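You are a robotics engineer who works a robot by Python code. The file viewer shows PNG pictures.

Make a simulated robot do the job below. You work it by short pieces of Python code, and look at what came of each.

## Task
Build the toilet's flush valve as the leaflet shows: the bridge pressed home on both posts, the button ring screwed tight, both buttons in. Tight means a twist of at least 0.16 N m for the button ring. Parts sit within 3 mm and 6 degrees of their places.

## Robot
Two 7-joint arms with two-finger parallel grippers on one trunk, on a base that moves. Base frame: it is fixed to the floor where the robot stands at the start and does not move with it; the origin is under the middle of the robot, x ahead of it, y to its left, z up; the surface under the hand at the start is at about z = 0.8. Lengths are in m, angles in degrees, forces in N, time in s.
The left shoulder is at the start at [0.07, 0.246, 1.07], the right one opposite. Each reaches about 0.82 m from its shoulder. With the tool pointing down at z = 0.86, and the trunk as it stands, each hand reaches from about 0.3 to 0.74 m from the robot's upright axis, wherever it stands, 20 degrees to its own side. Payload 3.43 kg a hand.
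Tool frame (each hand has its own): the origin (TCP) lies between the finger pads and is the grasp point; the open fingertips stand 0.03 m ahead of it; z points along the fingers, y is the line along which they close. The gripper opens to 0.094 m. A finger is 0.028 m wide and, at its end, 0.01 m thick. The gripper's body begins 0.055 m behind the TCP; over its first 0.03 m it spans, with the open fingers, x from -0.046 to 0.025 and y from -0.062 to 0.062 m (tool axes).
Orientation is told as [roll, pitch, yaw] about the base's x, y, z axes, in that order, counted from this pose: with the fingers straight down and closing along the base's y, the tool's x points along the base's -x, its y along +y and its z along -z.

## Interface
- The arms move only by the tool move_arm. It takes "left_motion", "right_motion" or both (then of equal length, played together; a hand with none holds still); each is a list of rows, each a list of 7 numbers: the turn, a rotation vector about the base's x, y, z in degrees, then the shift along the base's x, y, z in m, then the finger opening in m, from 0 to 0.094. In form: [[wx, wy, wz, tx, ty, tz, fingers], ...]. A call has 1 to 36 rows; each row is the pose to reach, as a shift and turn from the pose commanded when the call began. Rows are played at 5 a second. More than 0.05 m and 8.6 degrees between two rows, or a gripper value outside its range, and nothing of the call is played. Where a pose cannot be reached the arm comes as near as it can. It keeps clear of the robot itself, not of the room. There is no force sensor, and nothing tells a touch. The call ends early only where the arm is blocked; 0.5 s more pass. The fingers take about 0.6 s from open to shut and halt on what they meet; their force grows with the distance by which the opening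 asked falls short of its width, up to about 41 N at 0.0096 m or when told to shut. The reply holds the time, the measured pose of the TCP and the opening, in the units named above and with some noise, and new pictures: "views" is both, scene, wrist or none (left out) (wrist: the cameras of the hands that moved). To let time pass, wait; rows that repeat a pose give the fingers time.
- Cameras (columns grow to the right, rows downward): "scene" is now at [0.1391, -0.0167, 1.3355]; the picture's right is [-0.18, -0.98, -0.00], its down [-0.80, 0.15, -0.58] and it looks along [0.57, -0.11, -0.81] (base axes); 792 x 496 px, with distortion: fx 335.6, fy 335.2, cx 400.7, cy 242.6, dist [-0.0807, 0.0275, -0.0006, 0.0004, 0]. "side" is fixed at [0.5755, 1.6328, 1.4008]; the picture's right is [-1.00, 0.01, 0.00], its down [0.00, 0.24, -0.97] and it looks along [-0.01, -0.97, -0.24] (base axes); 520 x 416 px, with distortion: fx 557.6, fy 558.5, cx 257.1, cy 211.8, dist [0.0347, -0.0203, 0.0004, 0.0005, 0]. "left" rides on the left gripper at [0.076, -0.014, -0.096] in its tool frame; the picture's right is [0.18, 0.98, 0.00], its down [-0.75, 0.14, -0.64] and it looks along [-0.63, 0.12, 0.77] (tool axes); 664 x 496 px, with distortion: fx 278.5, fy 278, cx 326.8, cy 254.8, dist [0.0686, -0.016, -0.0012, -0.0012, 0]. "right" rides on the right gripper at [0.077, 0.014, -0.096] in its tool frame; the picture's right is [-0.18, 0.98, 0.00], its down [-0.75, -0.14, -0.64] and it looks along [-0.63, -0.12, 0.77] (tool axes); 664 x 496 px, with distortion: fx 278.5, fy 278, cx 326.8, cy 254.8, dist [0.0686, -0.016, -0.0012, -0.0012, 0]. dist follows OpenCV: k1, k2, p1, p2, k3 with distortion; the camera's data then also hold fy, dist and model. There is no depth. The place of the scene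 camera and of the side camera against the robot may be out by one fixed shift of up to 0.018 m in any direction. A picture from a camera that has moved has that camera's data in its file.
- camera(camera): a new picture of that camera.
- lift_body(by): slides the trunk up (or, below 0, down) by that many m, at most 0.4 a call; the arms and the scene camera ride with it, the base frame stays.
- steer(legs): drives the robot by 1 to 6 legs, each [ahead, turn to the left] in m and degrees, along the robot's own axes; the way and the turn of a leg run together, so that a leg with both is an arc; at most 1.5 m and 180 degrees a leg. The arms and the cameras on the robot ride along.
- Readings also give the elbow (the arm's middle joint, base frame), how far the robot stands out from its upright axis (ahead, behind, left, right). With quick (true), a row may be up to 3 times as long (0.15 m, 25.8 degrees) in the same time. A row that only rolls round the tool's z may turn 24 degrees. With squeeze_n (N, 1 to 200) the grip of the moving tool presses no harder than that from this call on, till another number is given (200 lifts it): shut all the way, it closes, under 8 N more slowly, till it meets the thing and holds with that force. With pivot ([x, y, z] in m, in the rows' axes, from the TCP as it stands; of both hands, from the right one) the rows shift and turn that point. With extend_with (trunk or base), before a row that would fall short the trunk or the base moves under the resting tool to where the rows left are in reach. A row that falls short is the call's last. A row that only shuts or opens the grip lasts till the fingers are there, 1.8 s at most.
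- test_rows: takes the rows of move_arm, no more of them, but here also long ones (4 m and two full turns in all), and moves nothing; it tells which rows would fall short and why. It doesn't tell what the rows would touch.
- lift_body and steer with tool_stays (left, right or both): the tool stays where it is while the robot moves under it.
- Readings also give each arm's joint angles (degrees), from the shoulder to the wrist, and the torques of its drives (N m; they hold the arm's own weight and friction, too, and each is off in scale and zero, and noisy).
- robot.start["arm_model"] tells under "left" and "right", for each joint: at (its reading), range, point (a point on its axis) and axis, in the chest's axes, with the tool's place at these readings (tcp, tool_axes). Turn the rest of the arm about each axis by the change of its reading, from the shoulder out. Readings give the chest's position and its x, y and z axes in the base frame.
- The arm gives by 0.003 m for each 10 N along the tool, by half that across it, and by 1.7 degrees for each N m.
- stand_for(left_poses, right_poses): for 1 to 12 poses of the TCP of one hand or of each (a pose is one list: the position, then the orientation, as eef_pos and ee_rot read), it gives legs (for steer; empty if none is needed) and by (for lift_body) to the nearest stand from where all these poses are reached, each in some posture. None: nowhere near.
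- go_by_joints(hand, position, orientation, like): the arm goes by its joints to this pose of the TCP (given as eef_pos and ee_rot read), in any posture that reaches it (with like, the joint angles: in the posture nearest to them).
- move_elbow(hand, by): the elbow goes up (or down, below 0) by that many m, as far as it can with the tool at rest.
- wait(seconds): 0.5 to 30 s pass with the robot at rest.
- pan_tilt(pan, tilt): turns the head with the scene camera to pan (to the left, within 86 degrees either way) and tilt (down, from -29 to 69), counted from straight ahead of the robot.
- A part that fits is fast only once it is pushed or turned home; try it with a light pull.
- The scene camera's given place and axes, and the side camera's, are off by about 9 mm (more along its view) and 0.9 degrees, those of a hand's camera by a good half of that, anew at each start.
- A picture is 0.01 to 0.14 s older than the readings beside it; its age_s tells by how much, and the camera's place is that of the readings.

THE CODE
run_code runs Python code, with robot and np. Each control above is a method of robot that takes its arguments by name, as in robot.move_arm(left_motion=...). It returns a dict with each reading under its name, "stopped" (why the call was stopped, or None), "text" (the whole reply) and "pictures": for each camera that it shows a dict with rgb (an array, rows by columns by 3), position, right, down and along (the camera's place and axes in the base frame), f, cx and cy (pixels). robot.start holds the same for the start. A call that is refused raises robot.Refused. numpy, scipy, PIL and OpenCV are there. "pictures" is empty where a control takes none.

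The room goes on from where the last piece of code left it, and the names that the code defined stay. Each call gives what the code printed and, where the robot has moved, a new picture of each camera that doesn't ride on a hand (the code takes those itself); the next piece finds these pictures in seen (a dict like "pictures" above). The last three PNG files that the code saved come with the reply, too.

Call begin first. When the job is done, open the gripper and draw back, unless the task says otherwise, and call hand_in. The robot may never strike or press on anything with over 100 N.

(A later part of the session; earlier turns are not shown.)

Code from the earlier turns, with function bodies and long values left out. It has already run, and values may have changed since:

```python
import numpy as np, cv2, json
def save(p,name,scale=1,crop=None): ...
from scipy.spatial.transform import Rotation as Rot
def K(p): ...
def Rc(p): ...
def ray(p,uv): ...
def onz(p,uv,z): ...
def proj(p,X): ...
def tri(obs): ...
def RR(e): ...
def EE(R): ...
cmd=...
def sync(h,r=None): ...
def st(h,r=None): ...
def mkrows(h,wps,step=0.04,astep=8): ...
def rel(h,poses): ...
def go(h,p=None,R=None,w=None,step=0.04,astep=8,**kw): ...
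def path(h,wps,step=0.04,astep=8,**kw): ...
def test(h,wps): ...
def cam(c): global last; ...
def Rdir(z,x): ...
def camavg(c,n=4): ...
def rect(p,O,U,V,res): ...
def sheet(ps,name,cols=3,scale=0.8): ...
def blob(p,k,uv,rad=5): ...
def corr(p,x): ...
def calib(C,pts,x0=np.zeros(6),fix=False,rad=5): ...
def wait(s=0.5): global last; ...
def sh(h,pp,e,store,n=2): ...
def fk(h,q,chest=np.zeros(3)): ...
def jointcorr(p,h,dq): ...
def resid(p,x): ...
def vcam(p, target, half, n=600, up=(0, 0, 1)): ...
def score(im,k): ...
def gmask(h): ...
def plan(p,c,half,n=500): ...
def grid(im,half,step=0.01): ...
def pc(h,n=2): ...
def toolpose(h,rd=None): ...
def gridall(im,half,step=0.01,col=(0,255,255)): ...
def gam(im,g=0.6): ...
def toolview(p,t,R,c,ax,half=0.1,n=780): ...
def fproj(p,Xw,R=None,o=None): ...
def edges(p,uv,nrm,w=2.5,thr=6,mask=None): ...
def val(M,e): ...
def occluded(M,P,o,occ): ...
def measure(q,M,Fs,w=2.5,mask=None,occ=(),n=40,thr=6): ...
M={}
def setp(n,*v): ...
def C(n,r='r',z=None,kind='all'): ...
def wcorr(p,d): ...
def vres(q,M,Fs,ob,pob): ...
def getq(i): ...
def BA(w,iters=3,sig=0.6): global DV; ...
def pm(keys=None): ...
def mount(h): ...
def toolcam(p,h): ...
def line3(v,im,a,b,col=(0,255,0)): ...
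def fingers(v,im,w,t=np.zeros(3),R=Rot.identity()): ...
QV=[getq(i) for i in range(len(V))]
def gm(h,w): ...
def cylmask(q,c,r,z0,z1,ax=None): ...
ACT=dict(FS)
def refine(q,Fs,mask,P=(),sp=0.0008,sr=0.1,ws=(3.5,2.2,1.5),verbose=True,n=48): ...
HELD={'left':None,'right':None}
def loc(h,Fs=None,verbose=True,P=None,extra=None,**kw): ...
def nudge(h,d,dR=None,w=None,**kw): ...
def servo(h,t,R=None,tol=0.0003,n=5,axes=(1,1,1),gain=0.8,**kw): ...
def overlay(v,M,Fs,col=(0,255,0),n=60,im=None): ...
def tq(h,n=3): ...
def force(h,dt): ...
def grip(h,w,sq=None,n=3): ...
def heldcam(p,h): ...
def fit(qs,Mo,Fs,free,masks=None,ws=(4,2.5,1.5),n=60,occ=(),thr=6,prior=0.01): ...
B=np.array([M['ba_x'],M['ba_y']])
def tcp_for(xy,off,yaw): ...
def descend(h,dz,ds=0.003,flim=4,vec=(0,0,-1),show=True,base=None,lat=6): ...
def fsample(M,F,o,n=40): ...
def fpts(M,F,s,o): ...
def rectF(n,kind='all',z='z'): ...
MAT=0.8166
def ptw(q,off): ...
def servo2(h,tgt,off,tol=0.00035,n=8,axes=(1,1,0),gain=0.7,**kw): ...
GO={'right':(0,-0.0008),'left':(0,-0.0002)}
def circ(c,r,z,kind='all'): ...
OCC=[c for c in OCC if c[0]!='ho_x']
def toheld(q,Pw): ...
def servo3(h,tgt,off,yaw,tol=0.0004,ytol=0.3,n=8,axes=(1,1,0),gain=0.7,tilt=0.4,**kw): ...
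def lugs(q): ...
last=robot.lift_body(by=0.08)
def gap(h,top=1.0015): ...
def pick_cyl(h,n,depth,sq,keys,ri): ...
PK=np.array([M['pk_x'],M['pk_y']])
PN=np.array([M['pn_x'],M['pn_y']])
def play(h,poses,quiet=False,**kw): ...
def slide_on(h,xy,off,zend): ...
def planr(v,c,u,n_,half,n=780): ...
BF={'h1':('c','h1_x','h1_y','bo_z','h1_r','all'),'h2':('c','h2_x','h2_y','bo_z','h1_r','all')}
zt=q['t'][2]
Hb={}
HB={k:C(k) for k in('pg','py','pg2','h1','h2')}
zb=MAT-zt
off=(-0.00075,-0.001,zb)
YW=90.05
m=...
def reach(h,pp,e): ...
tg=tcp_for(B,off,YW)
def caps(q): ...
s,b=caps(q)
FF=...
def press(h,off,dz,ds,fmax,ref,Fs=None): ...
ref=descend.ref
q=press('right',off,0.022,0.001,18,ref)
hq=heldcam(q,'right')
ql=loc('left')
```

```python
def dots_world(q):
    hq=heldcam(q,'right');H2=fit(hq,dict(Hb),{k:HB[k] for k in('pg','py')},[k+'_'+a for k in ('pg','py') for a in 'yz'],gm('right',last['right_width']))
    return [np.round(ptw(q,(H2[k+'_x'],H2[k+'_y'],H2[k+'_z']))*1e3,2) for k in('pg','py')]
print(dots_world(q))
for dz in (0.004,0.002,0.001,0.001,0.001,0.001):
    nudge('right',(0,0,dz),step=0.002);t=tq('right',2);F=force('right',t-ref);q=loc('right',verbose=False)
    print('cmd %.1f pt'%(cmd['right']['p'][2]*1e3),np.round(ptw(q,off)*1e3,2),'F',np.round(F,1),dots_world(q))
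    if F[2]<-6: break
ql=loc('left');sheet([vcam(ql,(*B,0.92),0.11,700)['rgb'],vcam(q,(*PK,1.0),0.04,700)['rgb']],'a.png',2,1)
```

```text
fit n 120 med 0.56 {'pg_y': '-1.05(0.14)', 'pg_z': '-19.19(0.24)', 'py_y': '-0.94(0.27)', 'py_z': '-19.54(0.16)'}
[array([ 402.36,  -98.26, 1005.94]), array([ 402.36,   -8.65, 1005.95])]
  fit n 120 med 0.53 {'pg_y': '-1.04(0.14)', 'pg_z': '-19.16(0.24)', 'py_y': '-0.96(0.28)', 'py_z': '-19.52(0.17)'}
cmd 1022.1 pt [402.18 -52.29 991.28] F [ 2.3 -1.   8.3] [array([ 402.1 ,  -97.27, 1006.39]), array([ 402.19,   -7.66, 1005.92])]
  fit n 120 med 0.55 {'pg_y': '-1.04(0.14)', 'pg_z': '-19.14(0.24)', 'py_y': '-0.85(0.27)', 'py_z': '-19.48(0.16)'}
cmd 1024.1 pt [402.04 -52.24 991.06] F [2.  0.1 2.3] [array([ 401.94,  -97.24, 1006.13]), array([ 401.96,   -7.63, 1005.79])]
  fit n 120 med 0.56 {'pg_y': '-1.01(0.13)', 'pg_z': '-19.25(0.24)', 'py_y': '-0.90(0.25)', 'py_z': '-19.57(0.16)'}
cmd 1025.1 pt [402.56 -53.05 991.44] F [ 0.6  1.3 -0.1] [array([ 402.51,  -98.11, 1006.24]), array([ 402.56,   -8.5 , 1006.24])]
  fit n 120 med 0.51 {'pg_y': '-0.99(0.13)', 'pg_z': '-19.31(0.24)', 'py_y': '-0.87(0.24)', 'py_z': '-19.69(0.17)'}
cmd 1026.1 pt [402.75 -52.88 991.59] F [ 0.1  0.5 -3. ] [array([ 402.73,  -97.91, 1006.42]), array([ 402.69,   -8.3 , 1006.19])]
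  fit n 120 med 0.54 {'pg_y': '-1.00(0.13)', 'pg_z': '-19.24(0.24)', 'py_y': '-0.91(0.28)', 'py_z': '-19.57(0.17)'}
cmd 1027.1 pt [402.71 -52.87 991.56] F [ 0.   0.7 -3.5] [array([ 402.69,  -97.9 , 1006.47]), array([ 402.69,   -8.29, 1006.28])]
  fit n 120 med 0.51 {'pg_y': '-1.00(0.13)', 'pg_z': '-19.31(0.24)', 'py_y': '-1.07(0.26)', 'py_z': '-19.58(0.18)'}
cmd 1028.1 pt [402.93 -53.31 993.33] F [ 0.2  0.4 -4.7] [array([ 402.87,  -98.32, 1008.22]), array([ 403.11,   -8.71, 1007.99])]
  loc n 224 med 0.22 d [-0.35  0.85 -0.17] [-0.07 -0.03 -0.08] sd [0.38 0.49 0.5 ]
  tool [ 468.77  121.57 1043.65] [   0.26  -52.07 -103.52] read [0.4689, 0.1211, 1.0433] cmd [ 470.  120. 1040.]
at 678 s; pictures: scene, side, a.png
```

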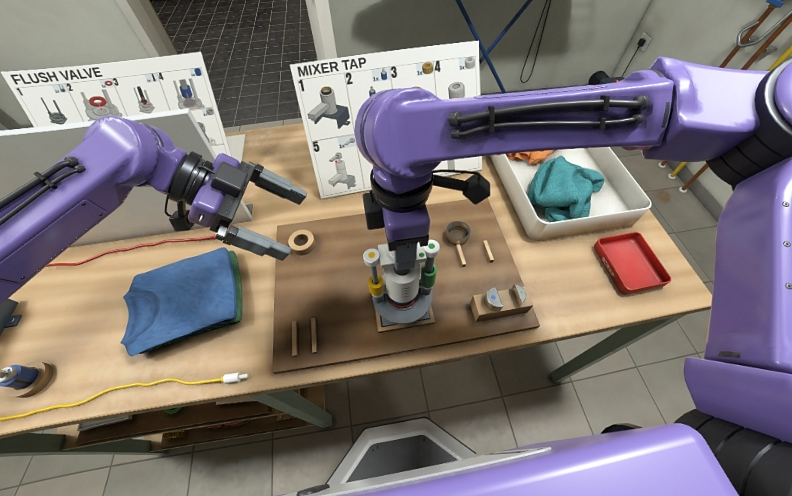

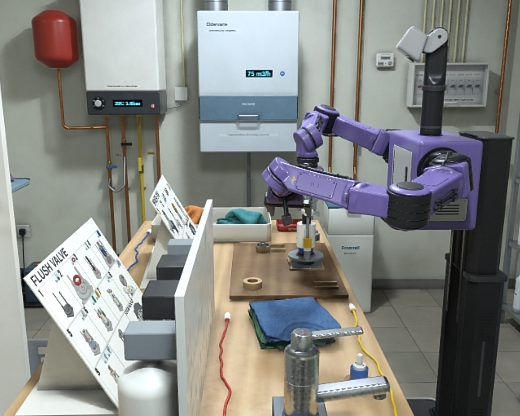

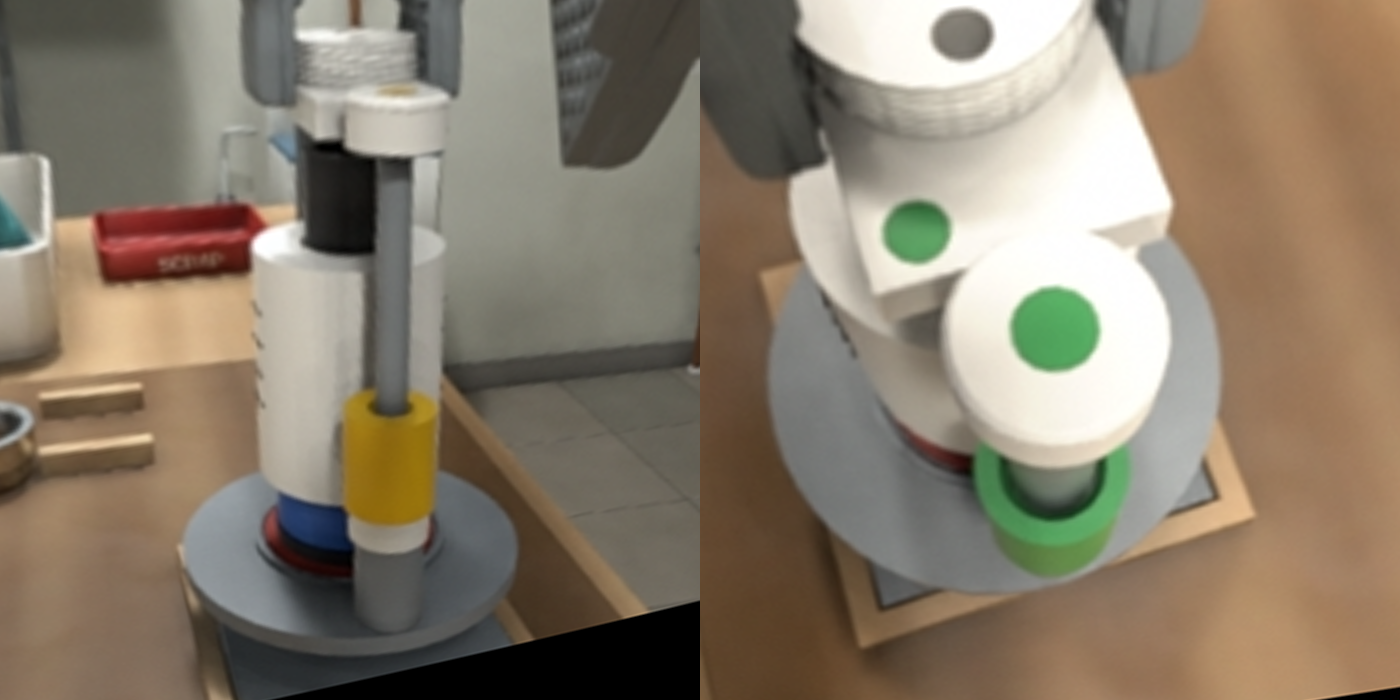

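```python
STAT={k:v for k,v in ACT.items() if k[:2] in('fx','s1','s2','s3','s4','mt')}
def base_z():
    out=[]
    for h in('right','left'):
        v=loc(h,Fs=STAT,verbose=False);M2=dict(M)
        fit(v,M2,{'a':C('ba',kind='far' if h=='left' else 'all')},['ba_z'],v['mask'],occ=OCC,ws=(3,2));out.append(v)
    return out
up=base_z()
nudge('right',(0,0,-0.005),step=0.001);t=tq('right',2);print(force('right',t-ref));dn=base_z();print(dots_world(dn[0]))
A=vcam(up[1],(*B,0.90),0.12,700)['rgb'];Bq=vcam(dn[1],(*B,0.90),0.12,700)['rgb']
sheet([A,Bq,np.clip(128+2*(A.astype(int)-Bq),0,255).astype(np.uint8)],'a.png',3,0.75)
```

```text
fit n 29 med 0.54 {'ba_z': '852.70(1.07)'}
  fit n 19 med 0.08 {'ba_z': '853.52(0.28)'}
[ 0.691  -0.3133  4.7377]
  fit n 32 med 0.50 {'ba_z': '849.85(0.96)'}
  fit n 19 med 0.12 {'ba_z': '851.61(0.29)'}
  fit n 120 med 0.54 {'pg_y': '-1.01(0.14)', 'pg_z': '-19.32(0.24)', 'py_y': '-0.83(0.29)', 'py_z': '-19.55(0.17)'}
[array([ 402.43,  -98.57, 1006.07]), array([ 402.34,   -8.96, 1005.99])]
at 680 s; pictures: scene, side, a.png
```

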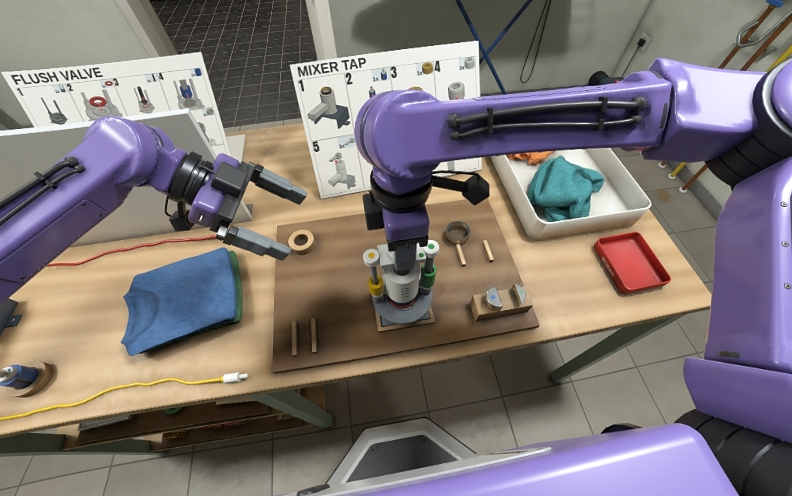

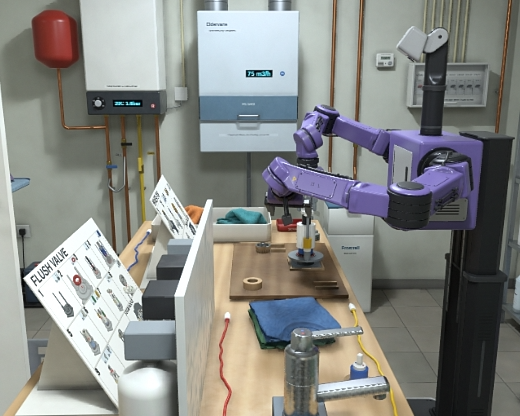

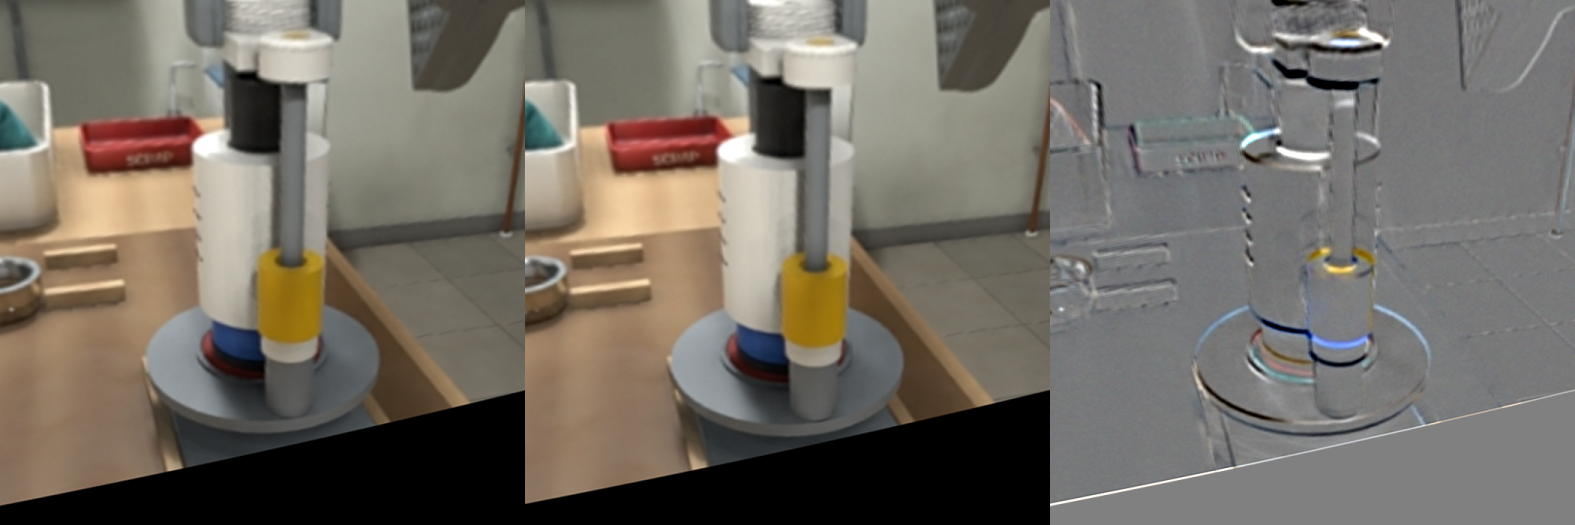

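```python
nudge('right',(0,0,0.0015));grip('right',0.048,None,4);HELD['right']=None;wait(0.5)
nudge('right',(0,0,0.02),step=0.004);nudge('right',(0,0,0.02),step=0.01);wait(0.5)
M.update(pg_x=PK[0],pg_y=PK[1],pg_z=1.006,py_x=PN[0],py_y=PN[1],py_z=1.006,pg2_x=B[0]-0.011,pg2_y=B[1]-0.028,pg2_z=1.003,bo_x=B[0],bo_y=B[1],bo_z=1.015,h1_x=B[0],h1_y=B[1]+0.008,h2_x=B[0],h2_y=B[1]-0.0126,pg_r=0.0048,py_r=0.0048)
ACT['pk']=('l','pk_x','pk_y',0.945,0.988,'pk_r');ACT['pn']=('l','pn_x','pn_y',0.93,0.988,'pn_r')
OCC+= [('pg_x','pg_y',0.992,1.0055,0.0135),('py_x','py_y',0.992,1.0055,0.0135),('bo_x','bo_y',0.992,1.014,0.021)]+[(B[0],B[1]+s*0.02,0.992,1.002,0.021) for s in(1,-1)]
v1=loc('right');go('right',(0.41,-0.06,1.075),(0,0,10),w=0.07,step=0.01);wait(0.5);v2=loc('right')
BF2={'pg':C('pg'),'py':C('py'),'pg2':C('pg2'),**BF}
fit([v1,v2],M,BF2,[k+'_'+a for k in('pg','py','pg2') for a in 'xyz']+['h1_x','h1_y','h2_x','h2_y','bo_z'])
RI=np.array([0.5345,-0.2005])
go('right',(0.50,-0.17,1.06),(0,0,20),step=0.02);go('right',(*RI,0.96),step=0.012);go('right',(*RI,0.905),step=0.006);wait(0.5);r1=loc('right')
go('right',(RI[0],RI[1]+0.01,0.905),(0,0,100),step=0.006);wait(0.5);r2=loc('right')
sheet([overlay(vcam(v2,(*B,1.01),0.06,520),M,BF2,n=16),gam(vcam(r1,(*RI,0.83),0.035,520)['rgb'],0.8),gam(vcam(r2,(*RI,0.83),0.035,520)['rgb'],0.8)],'a.png',3,1)
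```

```text
width 0.0485
  loc n 91 med 0.15 d [-0.67 -0.03  0.44] [0.02 0.02 0.  ] sd [0.44 0.42 0.37]
  tool [ 402.3   -51.26 1065.46] [-0.03 -0.07 89.91] read [0.4035, -0.0491, 1.0651] cmd [ 402.9  -52.5 1064.6]
right t 687.2 pos [0.4097, -0.0589, 1.075] rot [-0.1, 0.0, 10.1] w 0.0705 err mm [-0.3  1.1  0. ] stop None
  loc n 334 med 0.13 d [-1.16  0.37  0.53] [-0.06  0.01 -0.05] sd [0.35 0.34 0.16]
  tool [ 410.4   -58.96 1075.27] [-0.09  0.07 10.1 ] read [0.4097, -0.0588, 1.0751] cmd [ 410.  -60. 1075.]
  fit n 585 med 0.19 {'pg_x': '402.68(0.07)', 'pg_y': '-98.61(0.06)', 'pg_z': '1004.95(0.20)', 'py_x': '402.45(0.17)', 'py_y': '-8.68(0.17)', 'py_z': '1005.42(0.38)', 'pg2_x': '391.68(0.10)', 'pg2_y': '-81.59(0.08)', 'pg2_z': '1002.13(0.28)', 'h1_x': '402.69(0.13)', 'h1_y': '-45.44(0.11)', 'h2_x': '402.74(0.14)', 'h2_y': '-66.09(0.10)', 'bo_z': '1013.79(0.22)'}
right t 689.8 pos [0.4996, -0.1696, 1.0594] rot [0.2, -0.1, 20.1] w 0.0705 err mm [-0.4  0.4 -0.6] stop None
right t 692.3 pos [0.5356, -0.2015, 0.9593] rot [0.0, -0.1, 19.9] w 0.0705 err mm [ 1.1 -1.  -0.7] stop None
right t 694.8 pos [0.5353, -0.2006, 0.9069] rot [0.0, -0.2, 20.0] w 0.0705 err mm [ 0.8 -0.1  1.9] stop None
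  loc n 157 med 0.13 d [ 0.38 -0.52 -0.13] [-0.01 -0.02  0.05] sd [0.24 0.22 0.19]
  tool [ 534.51 -199.75  905.37] [ 0.08 -0.15 19.96] read [0.5352, -0.2006, 0.9068] cmd [ 534.5 -200.5  905. ]
right t 698.0 pos [0.5353, -0.1916, 0.9037] rot [-0.2, 0.0, 99.8] w 0.0705 err mm [ 0.8 -1.1 -1.3] stop None
  loc n 140 med 0.17 d [-0.74  0.96 -0.84] [ 0.01  0.02 -0.04] sd [0.22 0.24 0.2 ]
  tool [ 532.51 -191.65  904.39] [-0.16 -0.06 99.78] read [0.535, -0.1915, 0.9036] cmd [ 534.5 -190.5  905. ]
at 698 s; pictures: scene, side, a.png
```

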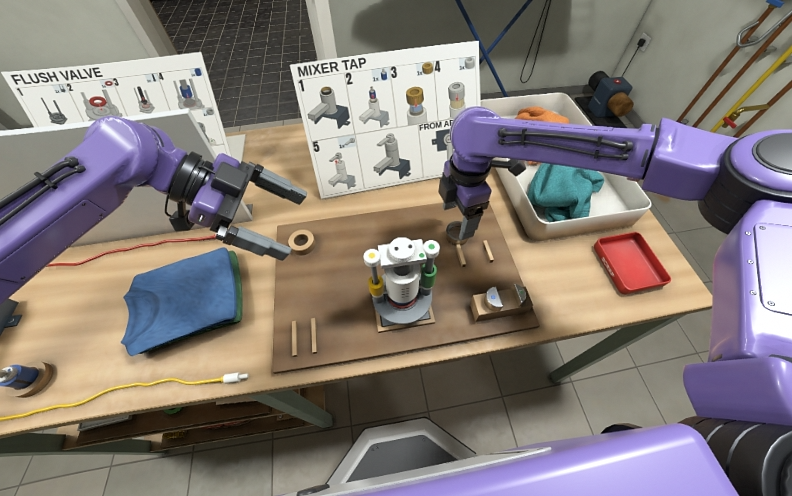

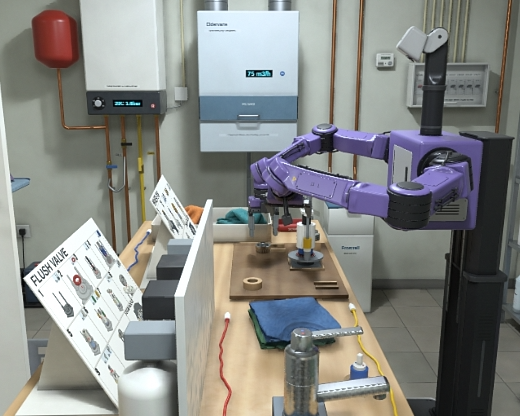

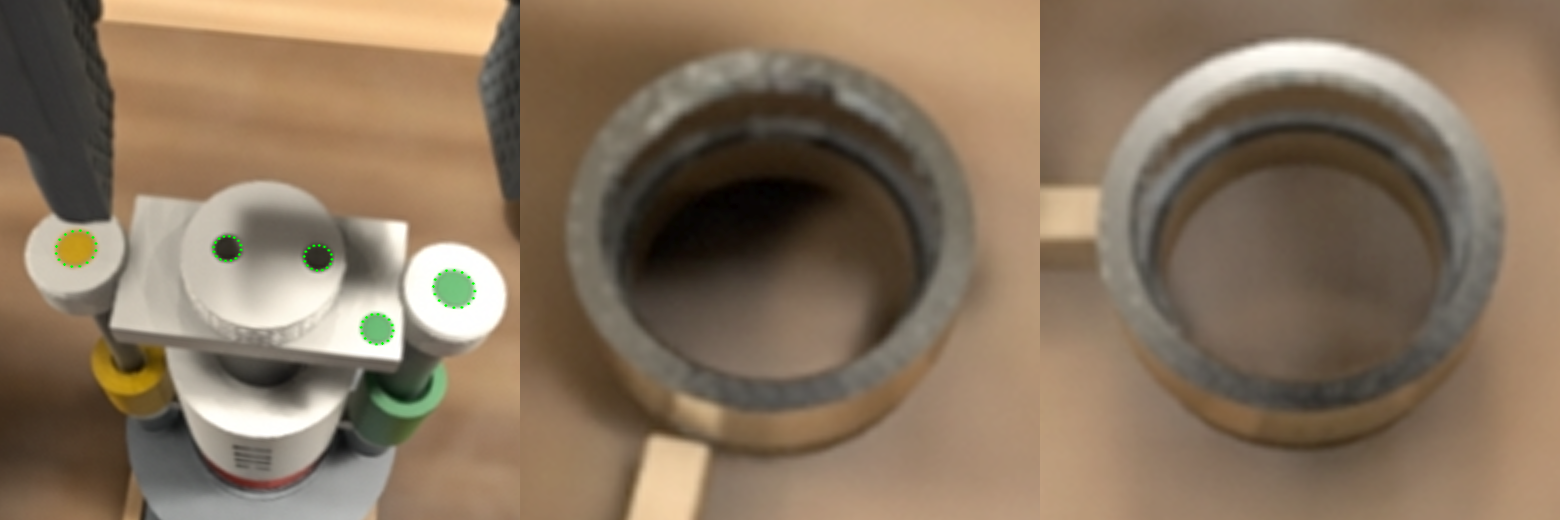

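```python
M.update(ri_x=RI[0],ri_y=RI[1],ri_z=0.839,ri_r=0.026,ri_ri=0.022,ri_zb=MAT,ri_zl=0.828,ri_rl=0.0195)
RF={'a':C('ri',kind='far'),'b':C('ri',z='ri_zb',kind='near')}
fit([r1,r2]+[QV[i] for i in(2,3,4,12,14,23)],M,RF,['ri_x','ri_y','ri_z','ri_r'],ws=(5,3,2,1.5))
sheet([overlay(vcam(v,(*RI,0.83),0.035,700),M,{**RF,'t':C('ri'),'i':C('ri','ri'),'l':C('ri','rl',z='ri_zl',kind='far')},n=30) for v in (r1,r2)],'a.png',2,1)
B2=np.array([(M['pg_x']+M['py_x'])/2,(M['pg_y']+M['py_y'])/2]);print(B2)
test('right',[((0.5,-0.15,1.08),(0,0,100)),((*B2,1.06),(0,0,150)),((*B2,1.045),(0,0,179)),((*B2,1.045),(0,0,90)),((*B2,1.045),(0,0,0)),((*B2,1.045),(0,0,-70))])
```

```text
fit n 375 med 0.23 {'ri_x': '534.57(0.08)', 'ri_y': '-199.34(0.07)', 'ri_z': '841.64(0.27)', 'ri_r': '25.73(0.11)'}
[ 0.4026 -0.0536]
every row is in reach
at 698 s; pictures: scene, side, a.png
```

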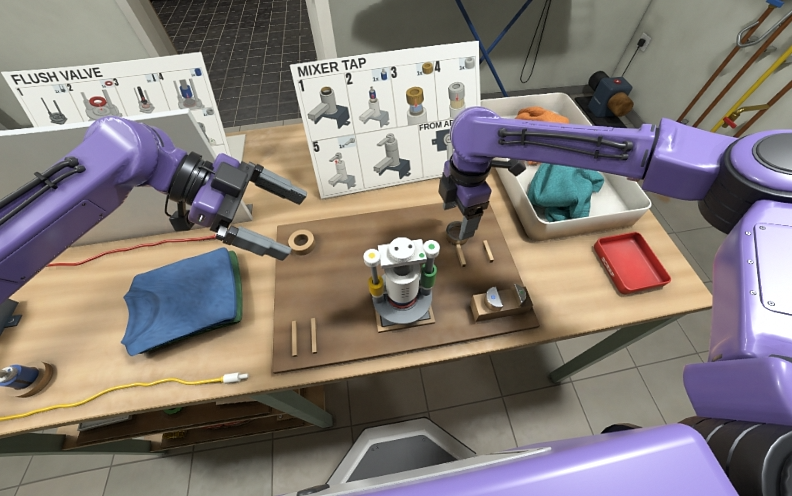

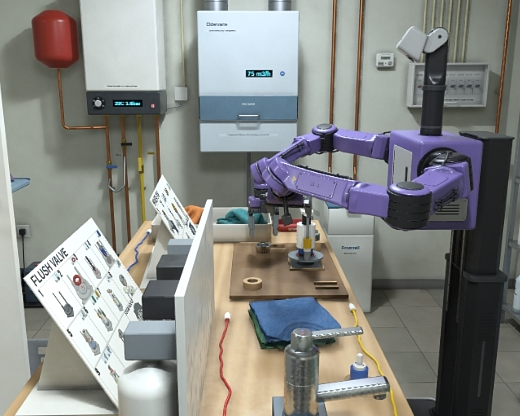

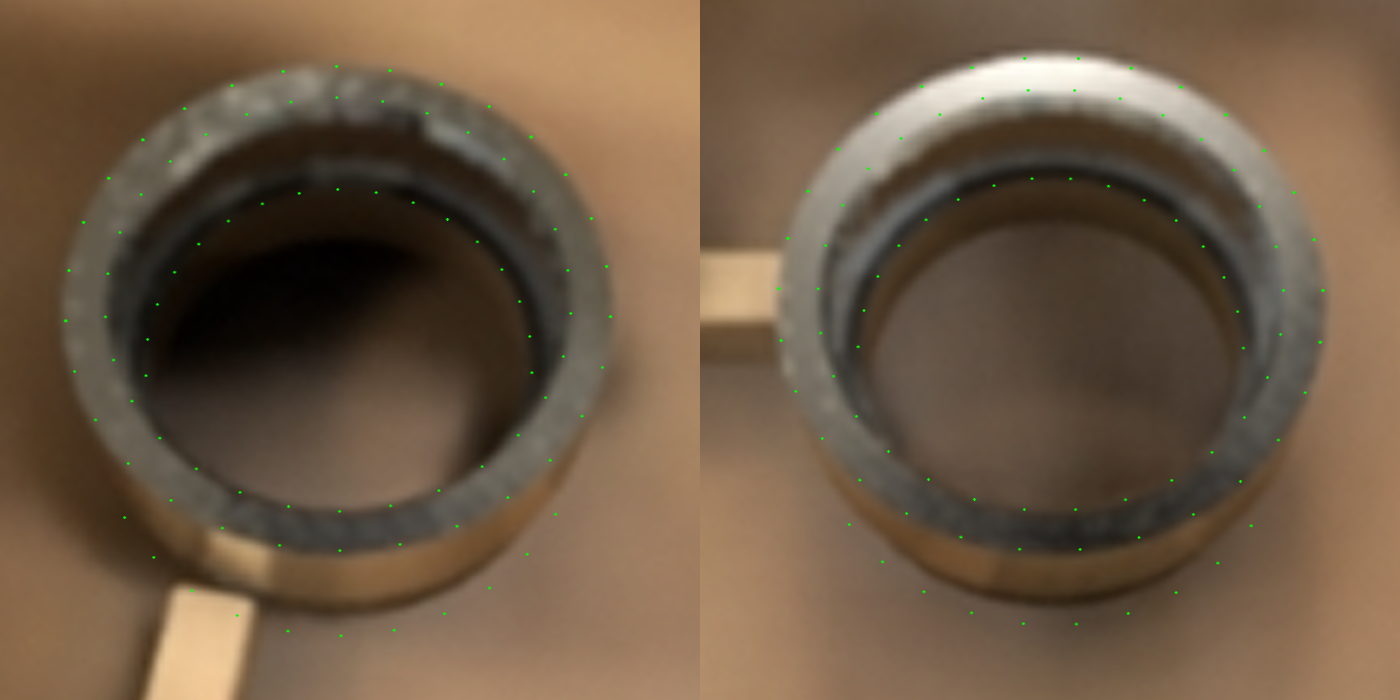

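```python
fit([r1,r2],M,{'a':C('ri',kind='far')},['ri_x','ri_y','ri_r'],ws=(2,1.5))
RI=np.array([M['ri_x'],M['ri_y']]);GO['right']=(0,-0.0011)
go('right',(*RI,0.90),(0,0,20),w=0.066,step=0.006);go('right',(*RI,0.868),step=0.004)
q=servo3('right',(*RI,M['ri_z']-0.011),(*GO['right'],-0.03),20,tol=0.0005,axes=(1,1,1),n=7,tilt=0.3);zt=q['t'][2];qpre=q
grip('right',0.0,25,6)
nudge('right',(0,0,0.015),step=0.004);nudge('right',(0,0,0.05),step=0.012);wait(0.5);p=pc('right');print(last['right_width'])
Hr={'x':0,'y':-0.0011,'z':M['ri_z']-zt,'r':M['ri_r'],'bz':MAT-zt}
HR={'a':('c','x','y','z','r','all')};hq=heldcam(p,'right');fit(hq,Hr,HR,['x','y'],gm('right',last['right_width']));print(toheld(qpre,(*RI,M['ri_z']))*1e3)
HELD['right']=cylmask(hq,(Hr['x'],Hr['y']),0.027,Hr['bz'],Hr['z']+0.001)
save(overlay(vcam(hq,(0,0,-0.025),0.04,700),Hr,HR,n=30),'a.png')
```

```text
fit n 69 med 0.07 {'ri_x': '534.57(0.11)', 'ri_y': '-199.34(0.12)', 'ri_r': '25.84(0.09)'}
right t 701.0 pos [0.5343, -0.1976, 0.8997] rot [-0.1, -0.2, 20.0] w 0.0664 err mm [-0.3  1.7 -0.3] stop None
right t 703.2 pos [0.5346, -0.1975, 0.8692] rot [-0.1, -0.2, 20.0] w 0.0664 err mm [0.  1.8 1.2] stop None
  servo [-0.02  0.59 -7.2 ][0.17 0.06 0.07] [-0.13 -0.28 -2.19][0.15 0.06 0.03] [-0.25 -0.21 -1.06][0.16 0.08 0.09] [ 0.67  0.38 -0.7 ][0.09 0.08 0.01] [ 0.27  0.42 -0.55][0.09 0.07 0.01] [-0.03 -0.65  0.7 ][0.08 0.02 0.02] [-1.    0.14  0.05][0.17 0.08 0.04] [-0.14 -0.06  0.26][0.07 0.04 0.01] pt [ 534.71 -199.28  830.37] rot [-0.08 -0.01 19.99]
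width 0.051
0.051
  fit n 34 med 0.13 {'x': '-0.57(0.10)', 'y': '-0.97(0.19)'}
[ -0.1499  -1.1219 -18.7363]
at 717 s; pictures: scene, side, a.png
```

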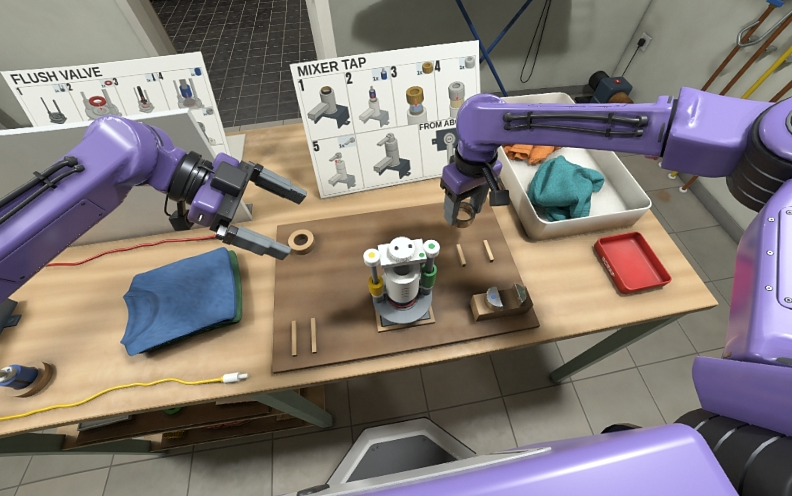

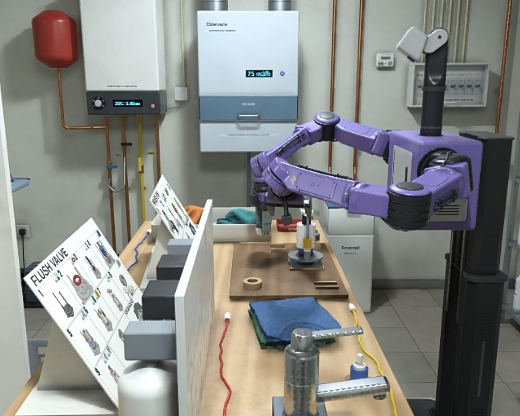

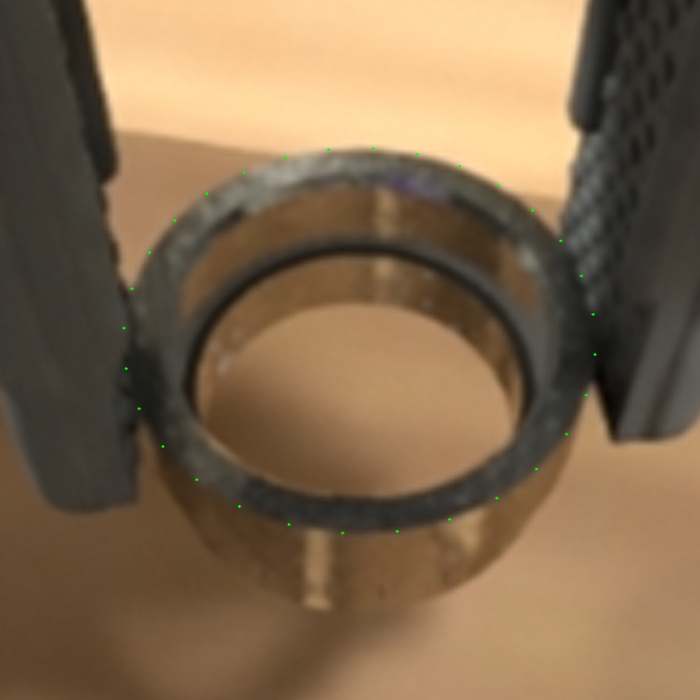

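```python
off=(-0.0003,-0.001,Hr['bz'])
go('right',(0.52,-0.17,1.095),(0,0,60),step=0.02);go('right',(*B2,1.095),(0,0,150),step=0.012);go('right',(*tcp_for(B2,off,150),1.072),step=0.004)
q=servo3('right',(*B2,1.024),off,150,axes=(1,1,1),tol=0.0006,n=5)
def turn(h,deg,dp=(0,0,0),astep=6):
    n=max(1,int(np.ceil(abs(deg)/astep)));p0,Rs,w=cmd[h]['p'],cmd[h]['R'],cmd[h]['w']
    return play(h,[(p0+np.array(dp)*i/n,Rot.from_euler('z',deg*i/n,degrees=True)*Rs,w) for i in range(1,n+1)],quiet=True)
def mz(h,t):
    _,_,axs,_=fk(h,last[h+'_joint angles']);return t[6]*np.sign(axs[6][2])
REH=[]
for i in range(8):
    if i: turn('right',-30)
    t=tq('right',2);q=loc('right',verbose=False);REH.append((EE(cmd['right']['R'])[2],t,ptw(q,off)))
    print(np.round(EE(q['R']),2),np.round((ptw(q,off)-(*B2,1.024))*1e3,2),t,last['right_joint angles'],round(mz('right',t),3))
```

```text
right t 718.9 pos [0.519, -0.1702, 1.0955] rot [0.0, -0.3, 59.7] w 0.051 err mm [-1.  -0.2  0.5] stop None
right t 722.4 pos [0.4038, -0.0534, 1.0946] rot [-0.2, -0.1, 150.0] w 0.051 err mm [ 1.2  0.2 -0.4] stop None
right t 724.0 pos [0.4013, -0.0544, 1.0708] rot [-0.2, -0.1, 150.0] w 0.051 err mm [-0.5 -0.  -1.2] stop None
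  servo [ 1.86  1.45 -4.79][-0.21  0.02 -0.01] [ 0.25  0.29 -0.82][-0.2  -0.08 -0.08] [ 0.28  0.32 -0.9 ][-0.19 -0.07 -0.07] [ 0.14 -0.31 -0.03][-0.2   0.04 -0.01] pt [ 402.43  -53.34 1024.03] rot [ -0.2   -0.07 150.01]
[ -0.2   -0.07 150.01] [-0.13  0.29  0.05] [11.93   1.365 11.435 -3.895 -0.105  0.03  -0.095] [107.4, 32.6, 89.6, 112.3, -35.9, -113.0, -32.8] 0.095
[ -0.22  -0.07 120.11] [0.06 0.96 0.44] [11.65   1.645 11.235 -4.61  -0.115  0.025 -0.105] [114.6, 32.0, 82.5, 112.1, -35.0, -106.1, -8.2] 0.105
[-0.15 -0.01 90.1 ] [ 0.68  1.   -0.67] [11.275  1.65  10.86  -5.22  -0.085  0.005 -0.095] [120.4, 31.0, 76.6, 112.2, -34.1, -100.4, 17.5] 0.095
[-0.23  0.01 60.15] [0.44 0.58 0.01] [11.04   2.21  10.345 -5.75  -0.105  0.02  -0.11 ] [127.4, 29.1, 69.8, 112.2, -31.8, -94.1, 42.2] 0.11
[-0.13 -0.   30.  ] [0.55 1.39 0.16] [10.935  2.48   9.335 -6.575 -0.095  0.015 -0.095] [133.6, 26.7, 63.7, 112.2, -29.1, -88.3, 67.2] 0.095
[-0.16  0.06 -0.02] [1.63 0.95 0.16] [10.585  2.83   8.555 -7.07  -0.035  0.    -0.08 ] [139.7, 23.6, 57.6, 111.8, -25.2, -83.0, 91.2] 0.08
[ -0.13   0.07 -29.92] [ 0.74  0.4  -0.29] [10.25   4.04   7.195 -7.79  -0.065  0.005 -0.105] [146.7, 19.0, 50.7, 111.9, -19.4, -76.8, 113.4] 0.105
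[ -0.13  -0.04 -60.08] [ 0.35  0.67 -0.04] [ 9.855  4.54   5.87  -8.515 -0.085  0.04  -0.1  ] [152.2, 14.1, 45.2, 112.0, -13.4, -71.9, 136.3] 0.1
at 746 s; pictures: scene, side
```

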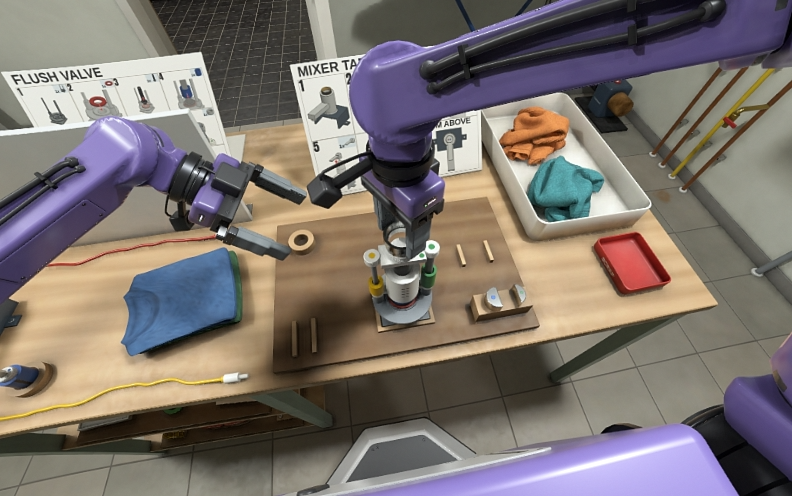

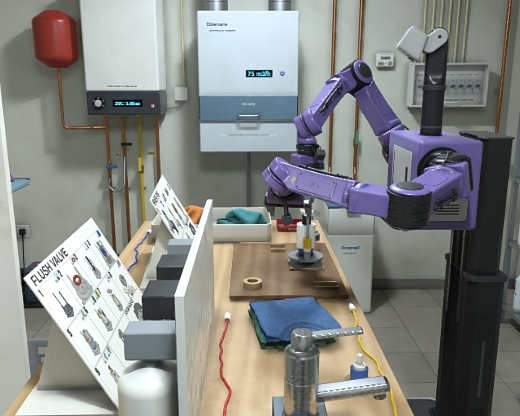

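```python
turn('right',210,astep=8)
nudge('right',(0,0,-0.005),step=0.002)
q=servo3('right',(B2[0]-0.0002,B2[1]-0.0002,0),off,150,tol=0.0004,n=6);ql=loc('left');a=vcam(ql,(*B,1.015),0.04,700)['rgb']
ok=descend('right',0.02,ds=0.001,flim=3);ref150=descend.ref;q=loc('right');ql=loc('left');print(ptw(q,off)*1e3)
sheet([a,vcam(ql,(*B,1.015),0.04,700)['rgb']],'a.png',2,1)
```

```text
servo [-0.34 -0.89 -0.  ][ 0.1  -0.25  0.1 ] [-0.37 -0.97 -0.  ][ 0.1  -0.25  0.11] [-0.29  0.39 -0.  ][ 0.11 -0.27  0.04] [ 0.54  0.13 -0.  ][ 0.11 -0.22  0.1 ] [ 0.06 -0.6  -0.  ][ 0.11 -0.27  0.07] [-0.25 -0.57 -0.  ][ 0.11 -0.3   0.08] [-0.23  0.28 -0.  ][ 0.11 -0.28  0.09] pt [ 402.59  -54.12 1019.44] rot [  0.24  -0.19 149.91]
  loc n 214 med 0.16 d [-0.54  0.47  1.  ] [-0.08 -0.03  0.  ] sd [0.35 0.39 0.45]
  tool [ 467.68  120.57 1044.05] [   0.32  -51.98 -103.46] read [0.4685, 0.1208, 1.0418] cmd [ 470.  120. 1040.]
1060:0.5 1059:-0.7 1058:0.9 1057:0.7 1056:0.0 1055:-1.1 1054:-0.4 1053:0.5 1052:0.2 1051:0.4 1050:3.5
CONTACT [1.8005 2.5191 3.513 ] cmd [ 0.403  -0.0547  1.0504] read [0.4026, -0.0531, 1.0517]
  loc n 118 med 0.21 d [0.54 0.84 0.15] [ 0.01 -0.02  0.12] sd [0.39 0.34 0.28]
  tool [ 400.65  -54.43 1051.64] [ -0.1   -0.04 149.92] read [0.4026, -0.0531, 1.0517] cmd [ 403.   -54.7 1050.4]
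  loc n 222 med 0.24 d [-0.05  0.01  0.38] [-0.11  0.02 -0.14] sd [0.35 0.4  0.46]
  tool [ 468.91  120.83 1043.5 ] [   0.22  -52.07 -103.51] read [0.469, 0.1214, 1.0424] cmd [ 470.  120. 1040.]
[ 401.4258  -53.6376 1007.8694]
at 769 s; pictures: scene, side, a.png
```

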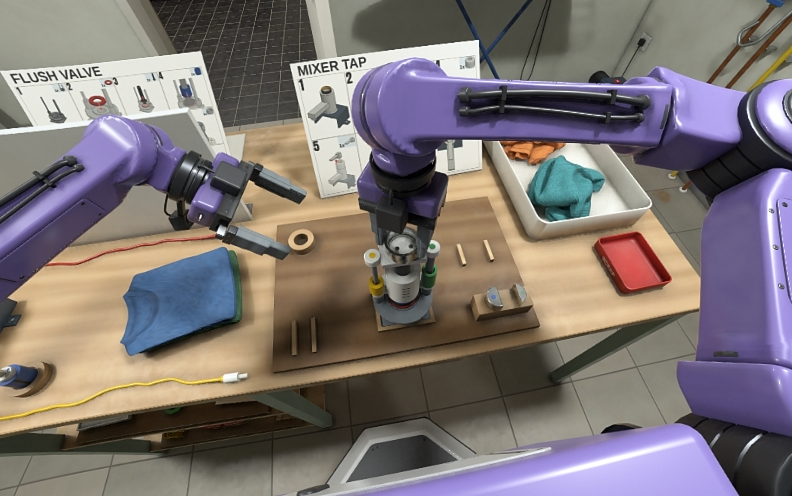

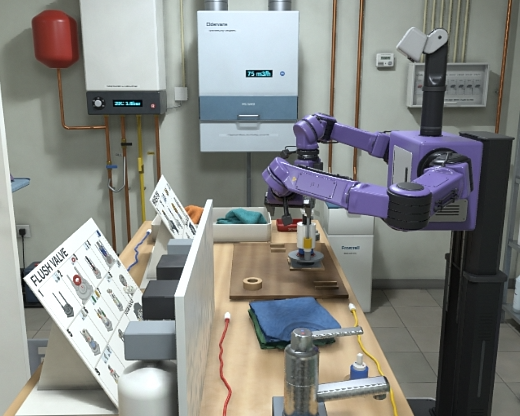

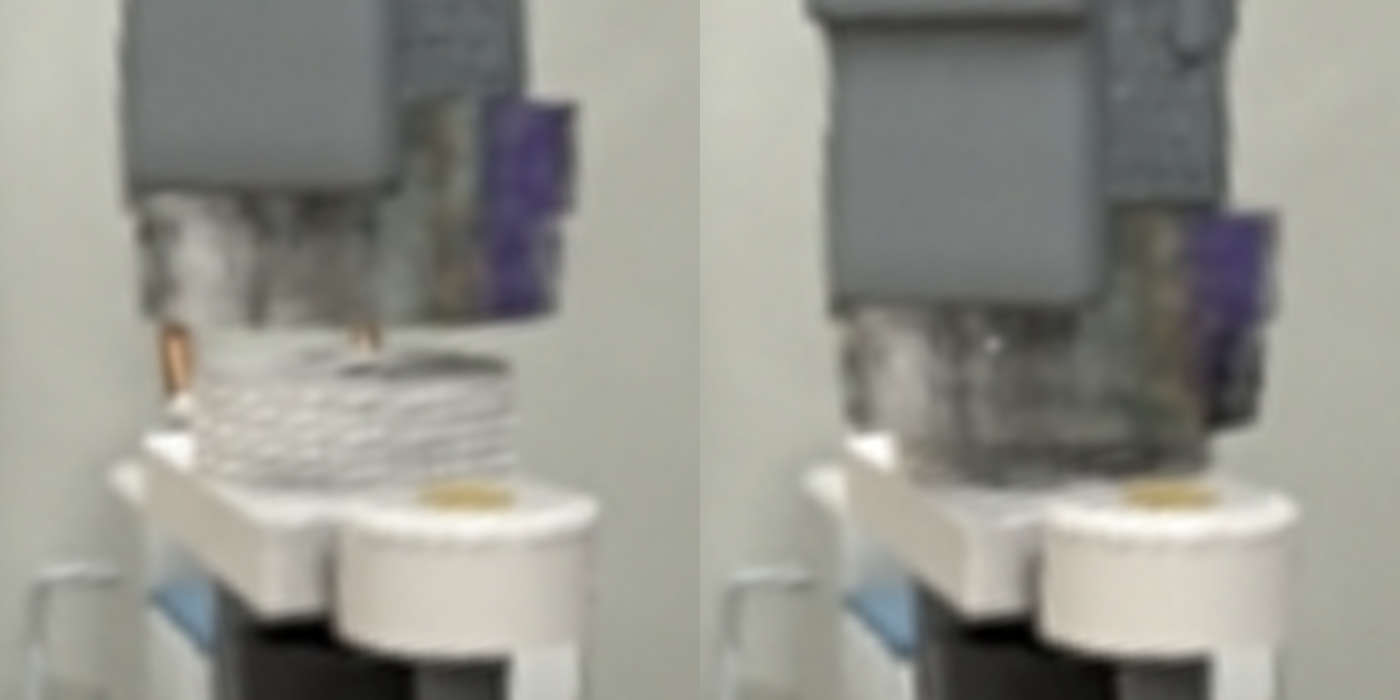

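```python
ry=np.array([r[0] for r in REH])[::-1];rt=np.array([r[1] for r in REH])[::-1];print(ry)
dref=(ref150-REH[0][1])*np.array([1,1,1,1,1,1,0])
def tbase(yaw): return np.array([np.interp(yaw,ry,rt[:,j]) for j in range(7)])+dref
TOT=0
def screw(steps,step=15,tlim=0.1,Fz=4.5,feed=0.0):
    global TOT
    dp=np.array([0,0,-feed])
    for i in range(steps):
        turn('right',-step,dp,astep=5);TOT+=step
        t=(np.array(last['right_joint torques'])+tq('right',2)*2)/3;yaw=EE(cmd['right']['R'])[2];F=force('right',t-tbase(yaw));tau=t[6]+0.098
        q=loc('right',verbose=False);pt=ptw(q,off)
        print(TOT,'yaw %.1f lag %.2f'%(yaw,EE(q['R'])[2]-yaw),'pt',np.round(pt*1e3,2),'cz %.1f'%(cmd['right']['p'][2]*1e3),'F',np.round(F,1),'tau %.3f'%tau)
        dp=np.r_[np.clip((B2-pt[:2])*0.4,-0.0005,0.0005),np.clip((F[2]-Fz)*0.00015,-0.0007,0.001)-feed]
        if tau>tlim or abs(F[2])>20 or np.hypot(*F[:2])>9: print('halt');break
    return q
q=screw(13)
ql=loc('left');sheet([vcam(ql,(*B,1.015),0.04,700)['rgb'],vcam(q,(*B,1.015),0.05,700)['rgb']],'a.png',2,1)
```

```text
[-60. -30.   0.  30.  60.  90. 120. 150.]
15 yaw 135.0 lag 0.10 pt [ 401.45  -53.96 1008.02] cz 1050.4 F [1.5 2.  3.5] tau 0.048
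30 yaw 120.0 lag -0.08 pt [ 401.56  -54.48 1008.14] cz 1050.3 F [0.9 1.6 0.5] tau 0.025
45 yaw 105.0 lag -0.05 pt [ 401.87  -53.81 1007.43] cz 1049.7 F [0.1 0.2 0.4] tau 0.048
60 yaw 90.0 lag -0.15 pt [ 402.45  -53.18 1007.36] cz 1049.1 F [-1.3  0.8  3.8] tau 0.078
75 yaw 75.0 lag -0.20 pt [ 402.93  -53.44 1007.4 ] cz 1049.0 F [-1.7  1.8  5.9] tau 0.065
90 yaw 60.0 lag -0.22 pt [ 402.59  -53.78 1007.41] cz 1049.2 F [0.4 2.2 6.3] tau 0.068
105 yaw 45.0 lag -0.27 pt [ 402.44  -53.29 1007.11] cz 1049.5 F [-0.6  1.1  3. ] tau 0.055
120 yaw 30.0 lag -0.31 pt [ 402.61  -53.41 1007.02] cz 1049.2 F [-1.1  2.5  5.6] tau 0.091
135 yaw 15.0 lag -0.34 pt [ 402.85  -53.47 1007.01] cz 1049.4 F [-1.3  1.2  2.6] tau 0.031
150 yaw 0.0 lag -0.33 pt [ 402.52  -53.36 1006.81] cz 1049.1 F [-0.5  2.   5.9] tau 0.051
165 yaw -15.0 lag 0.11 pt [ 402.98  -53.68 1007.21] cz 1049.3 F [-1.3  2.5  4. ] tau 0.088
180 yaw -30.0 lag -0.17 pt [ 402.45  -53.87 1006.75] cz 1049.3 F [-0.8  2.6  4.5] tau 0.071
195 yaw -45.0 lag -0.25 pt [ 402.4   -54.42 1006.7 ] cz 1049.3 F [0.6 2.3 3.5] tau 0.065
  loc n 215 med 0.18 d [-1.31  1.14  0.67] [-0.12 -0.09 -0.05] sd [0.35 0.38 0.45]
  tool [ 467.53  122.05 1044.01] [   0.44  -52.06 -103.59] read [0.4689, 0.1219, 1.0438] cmd [ 470.  120. 1040.]
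at 797 s; pictures: scene, side, a.png
```

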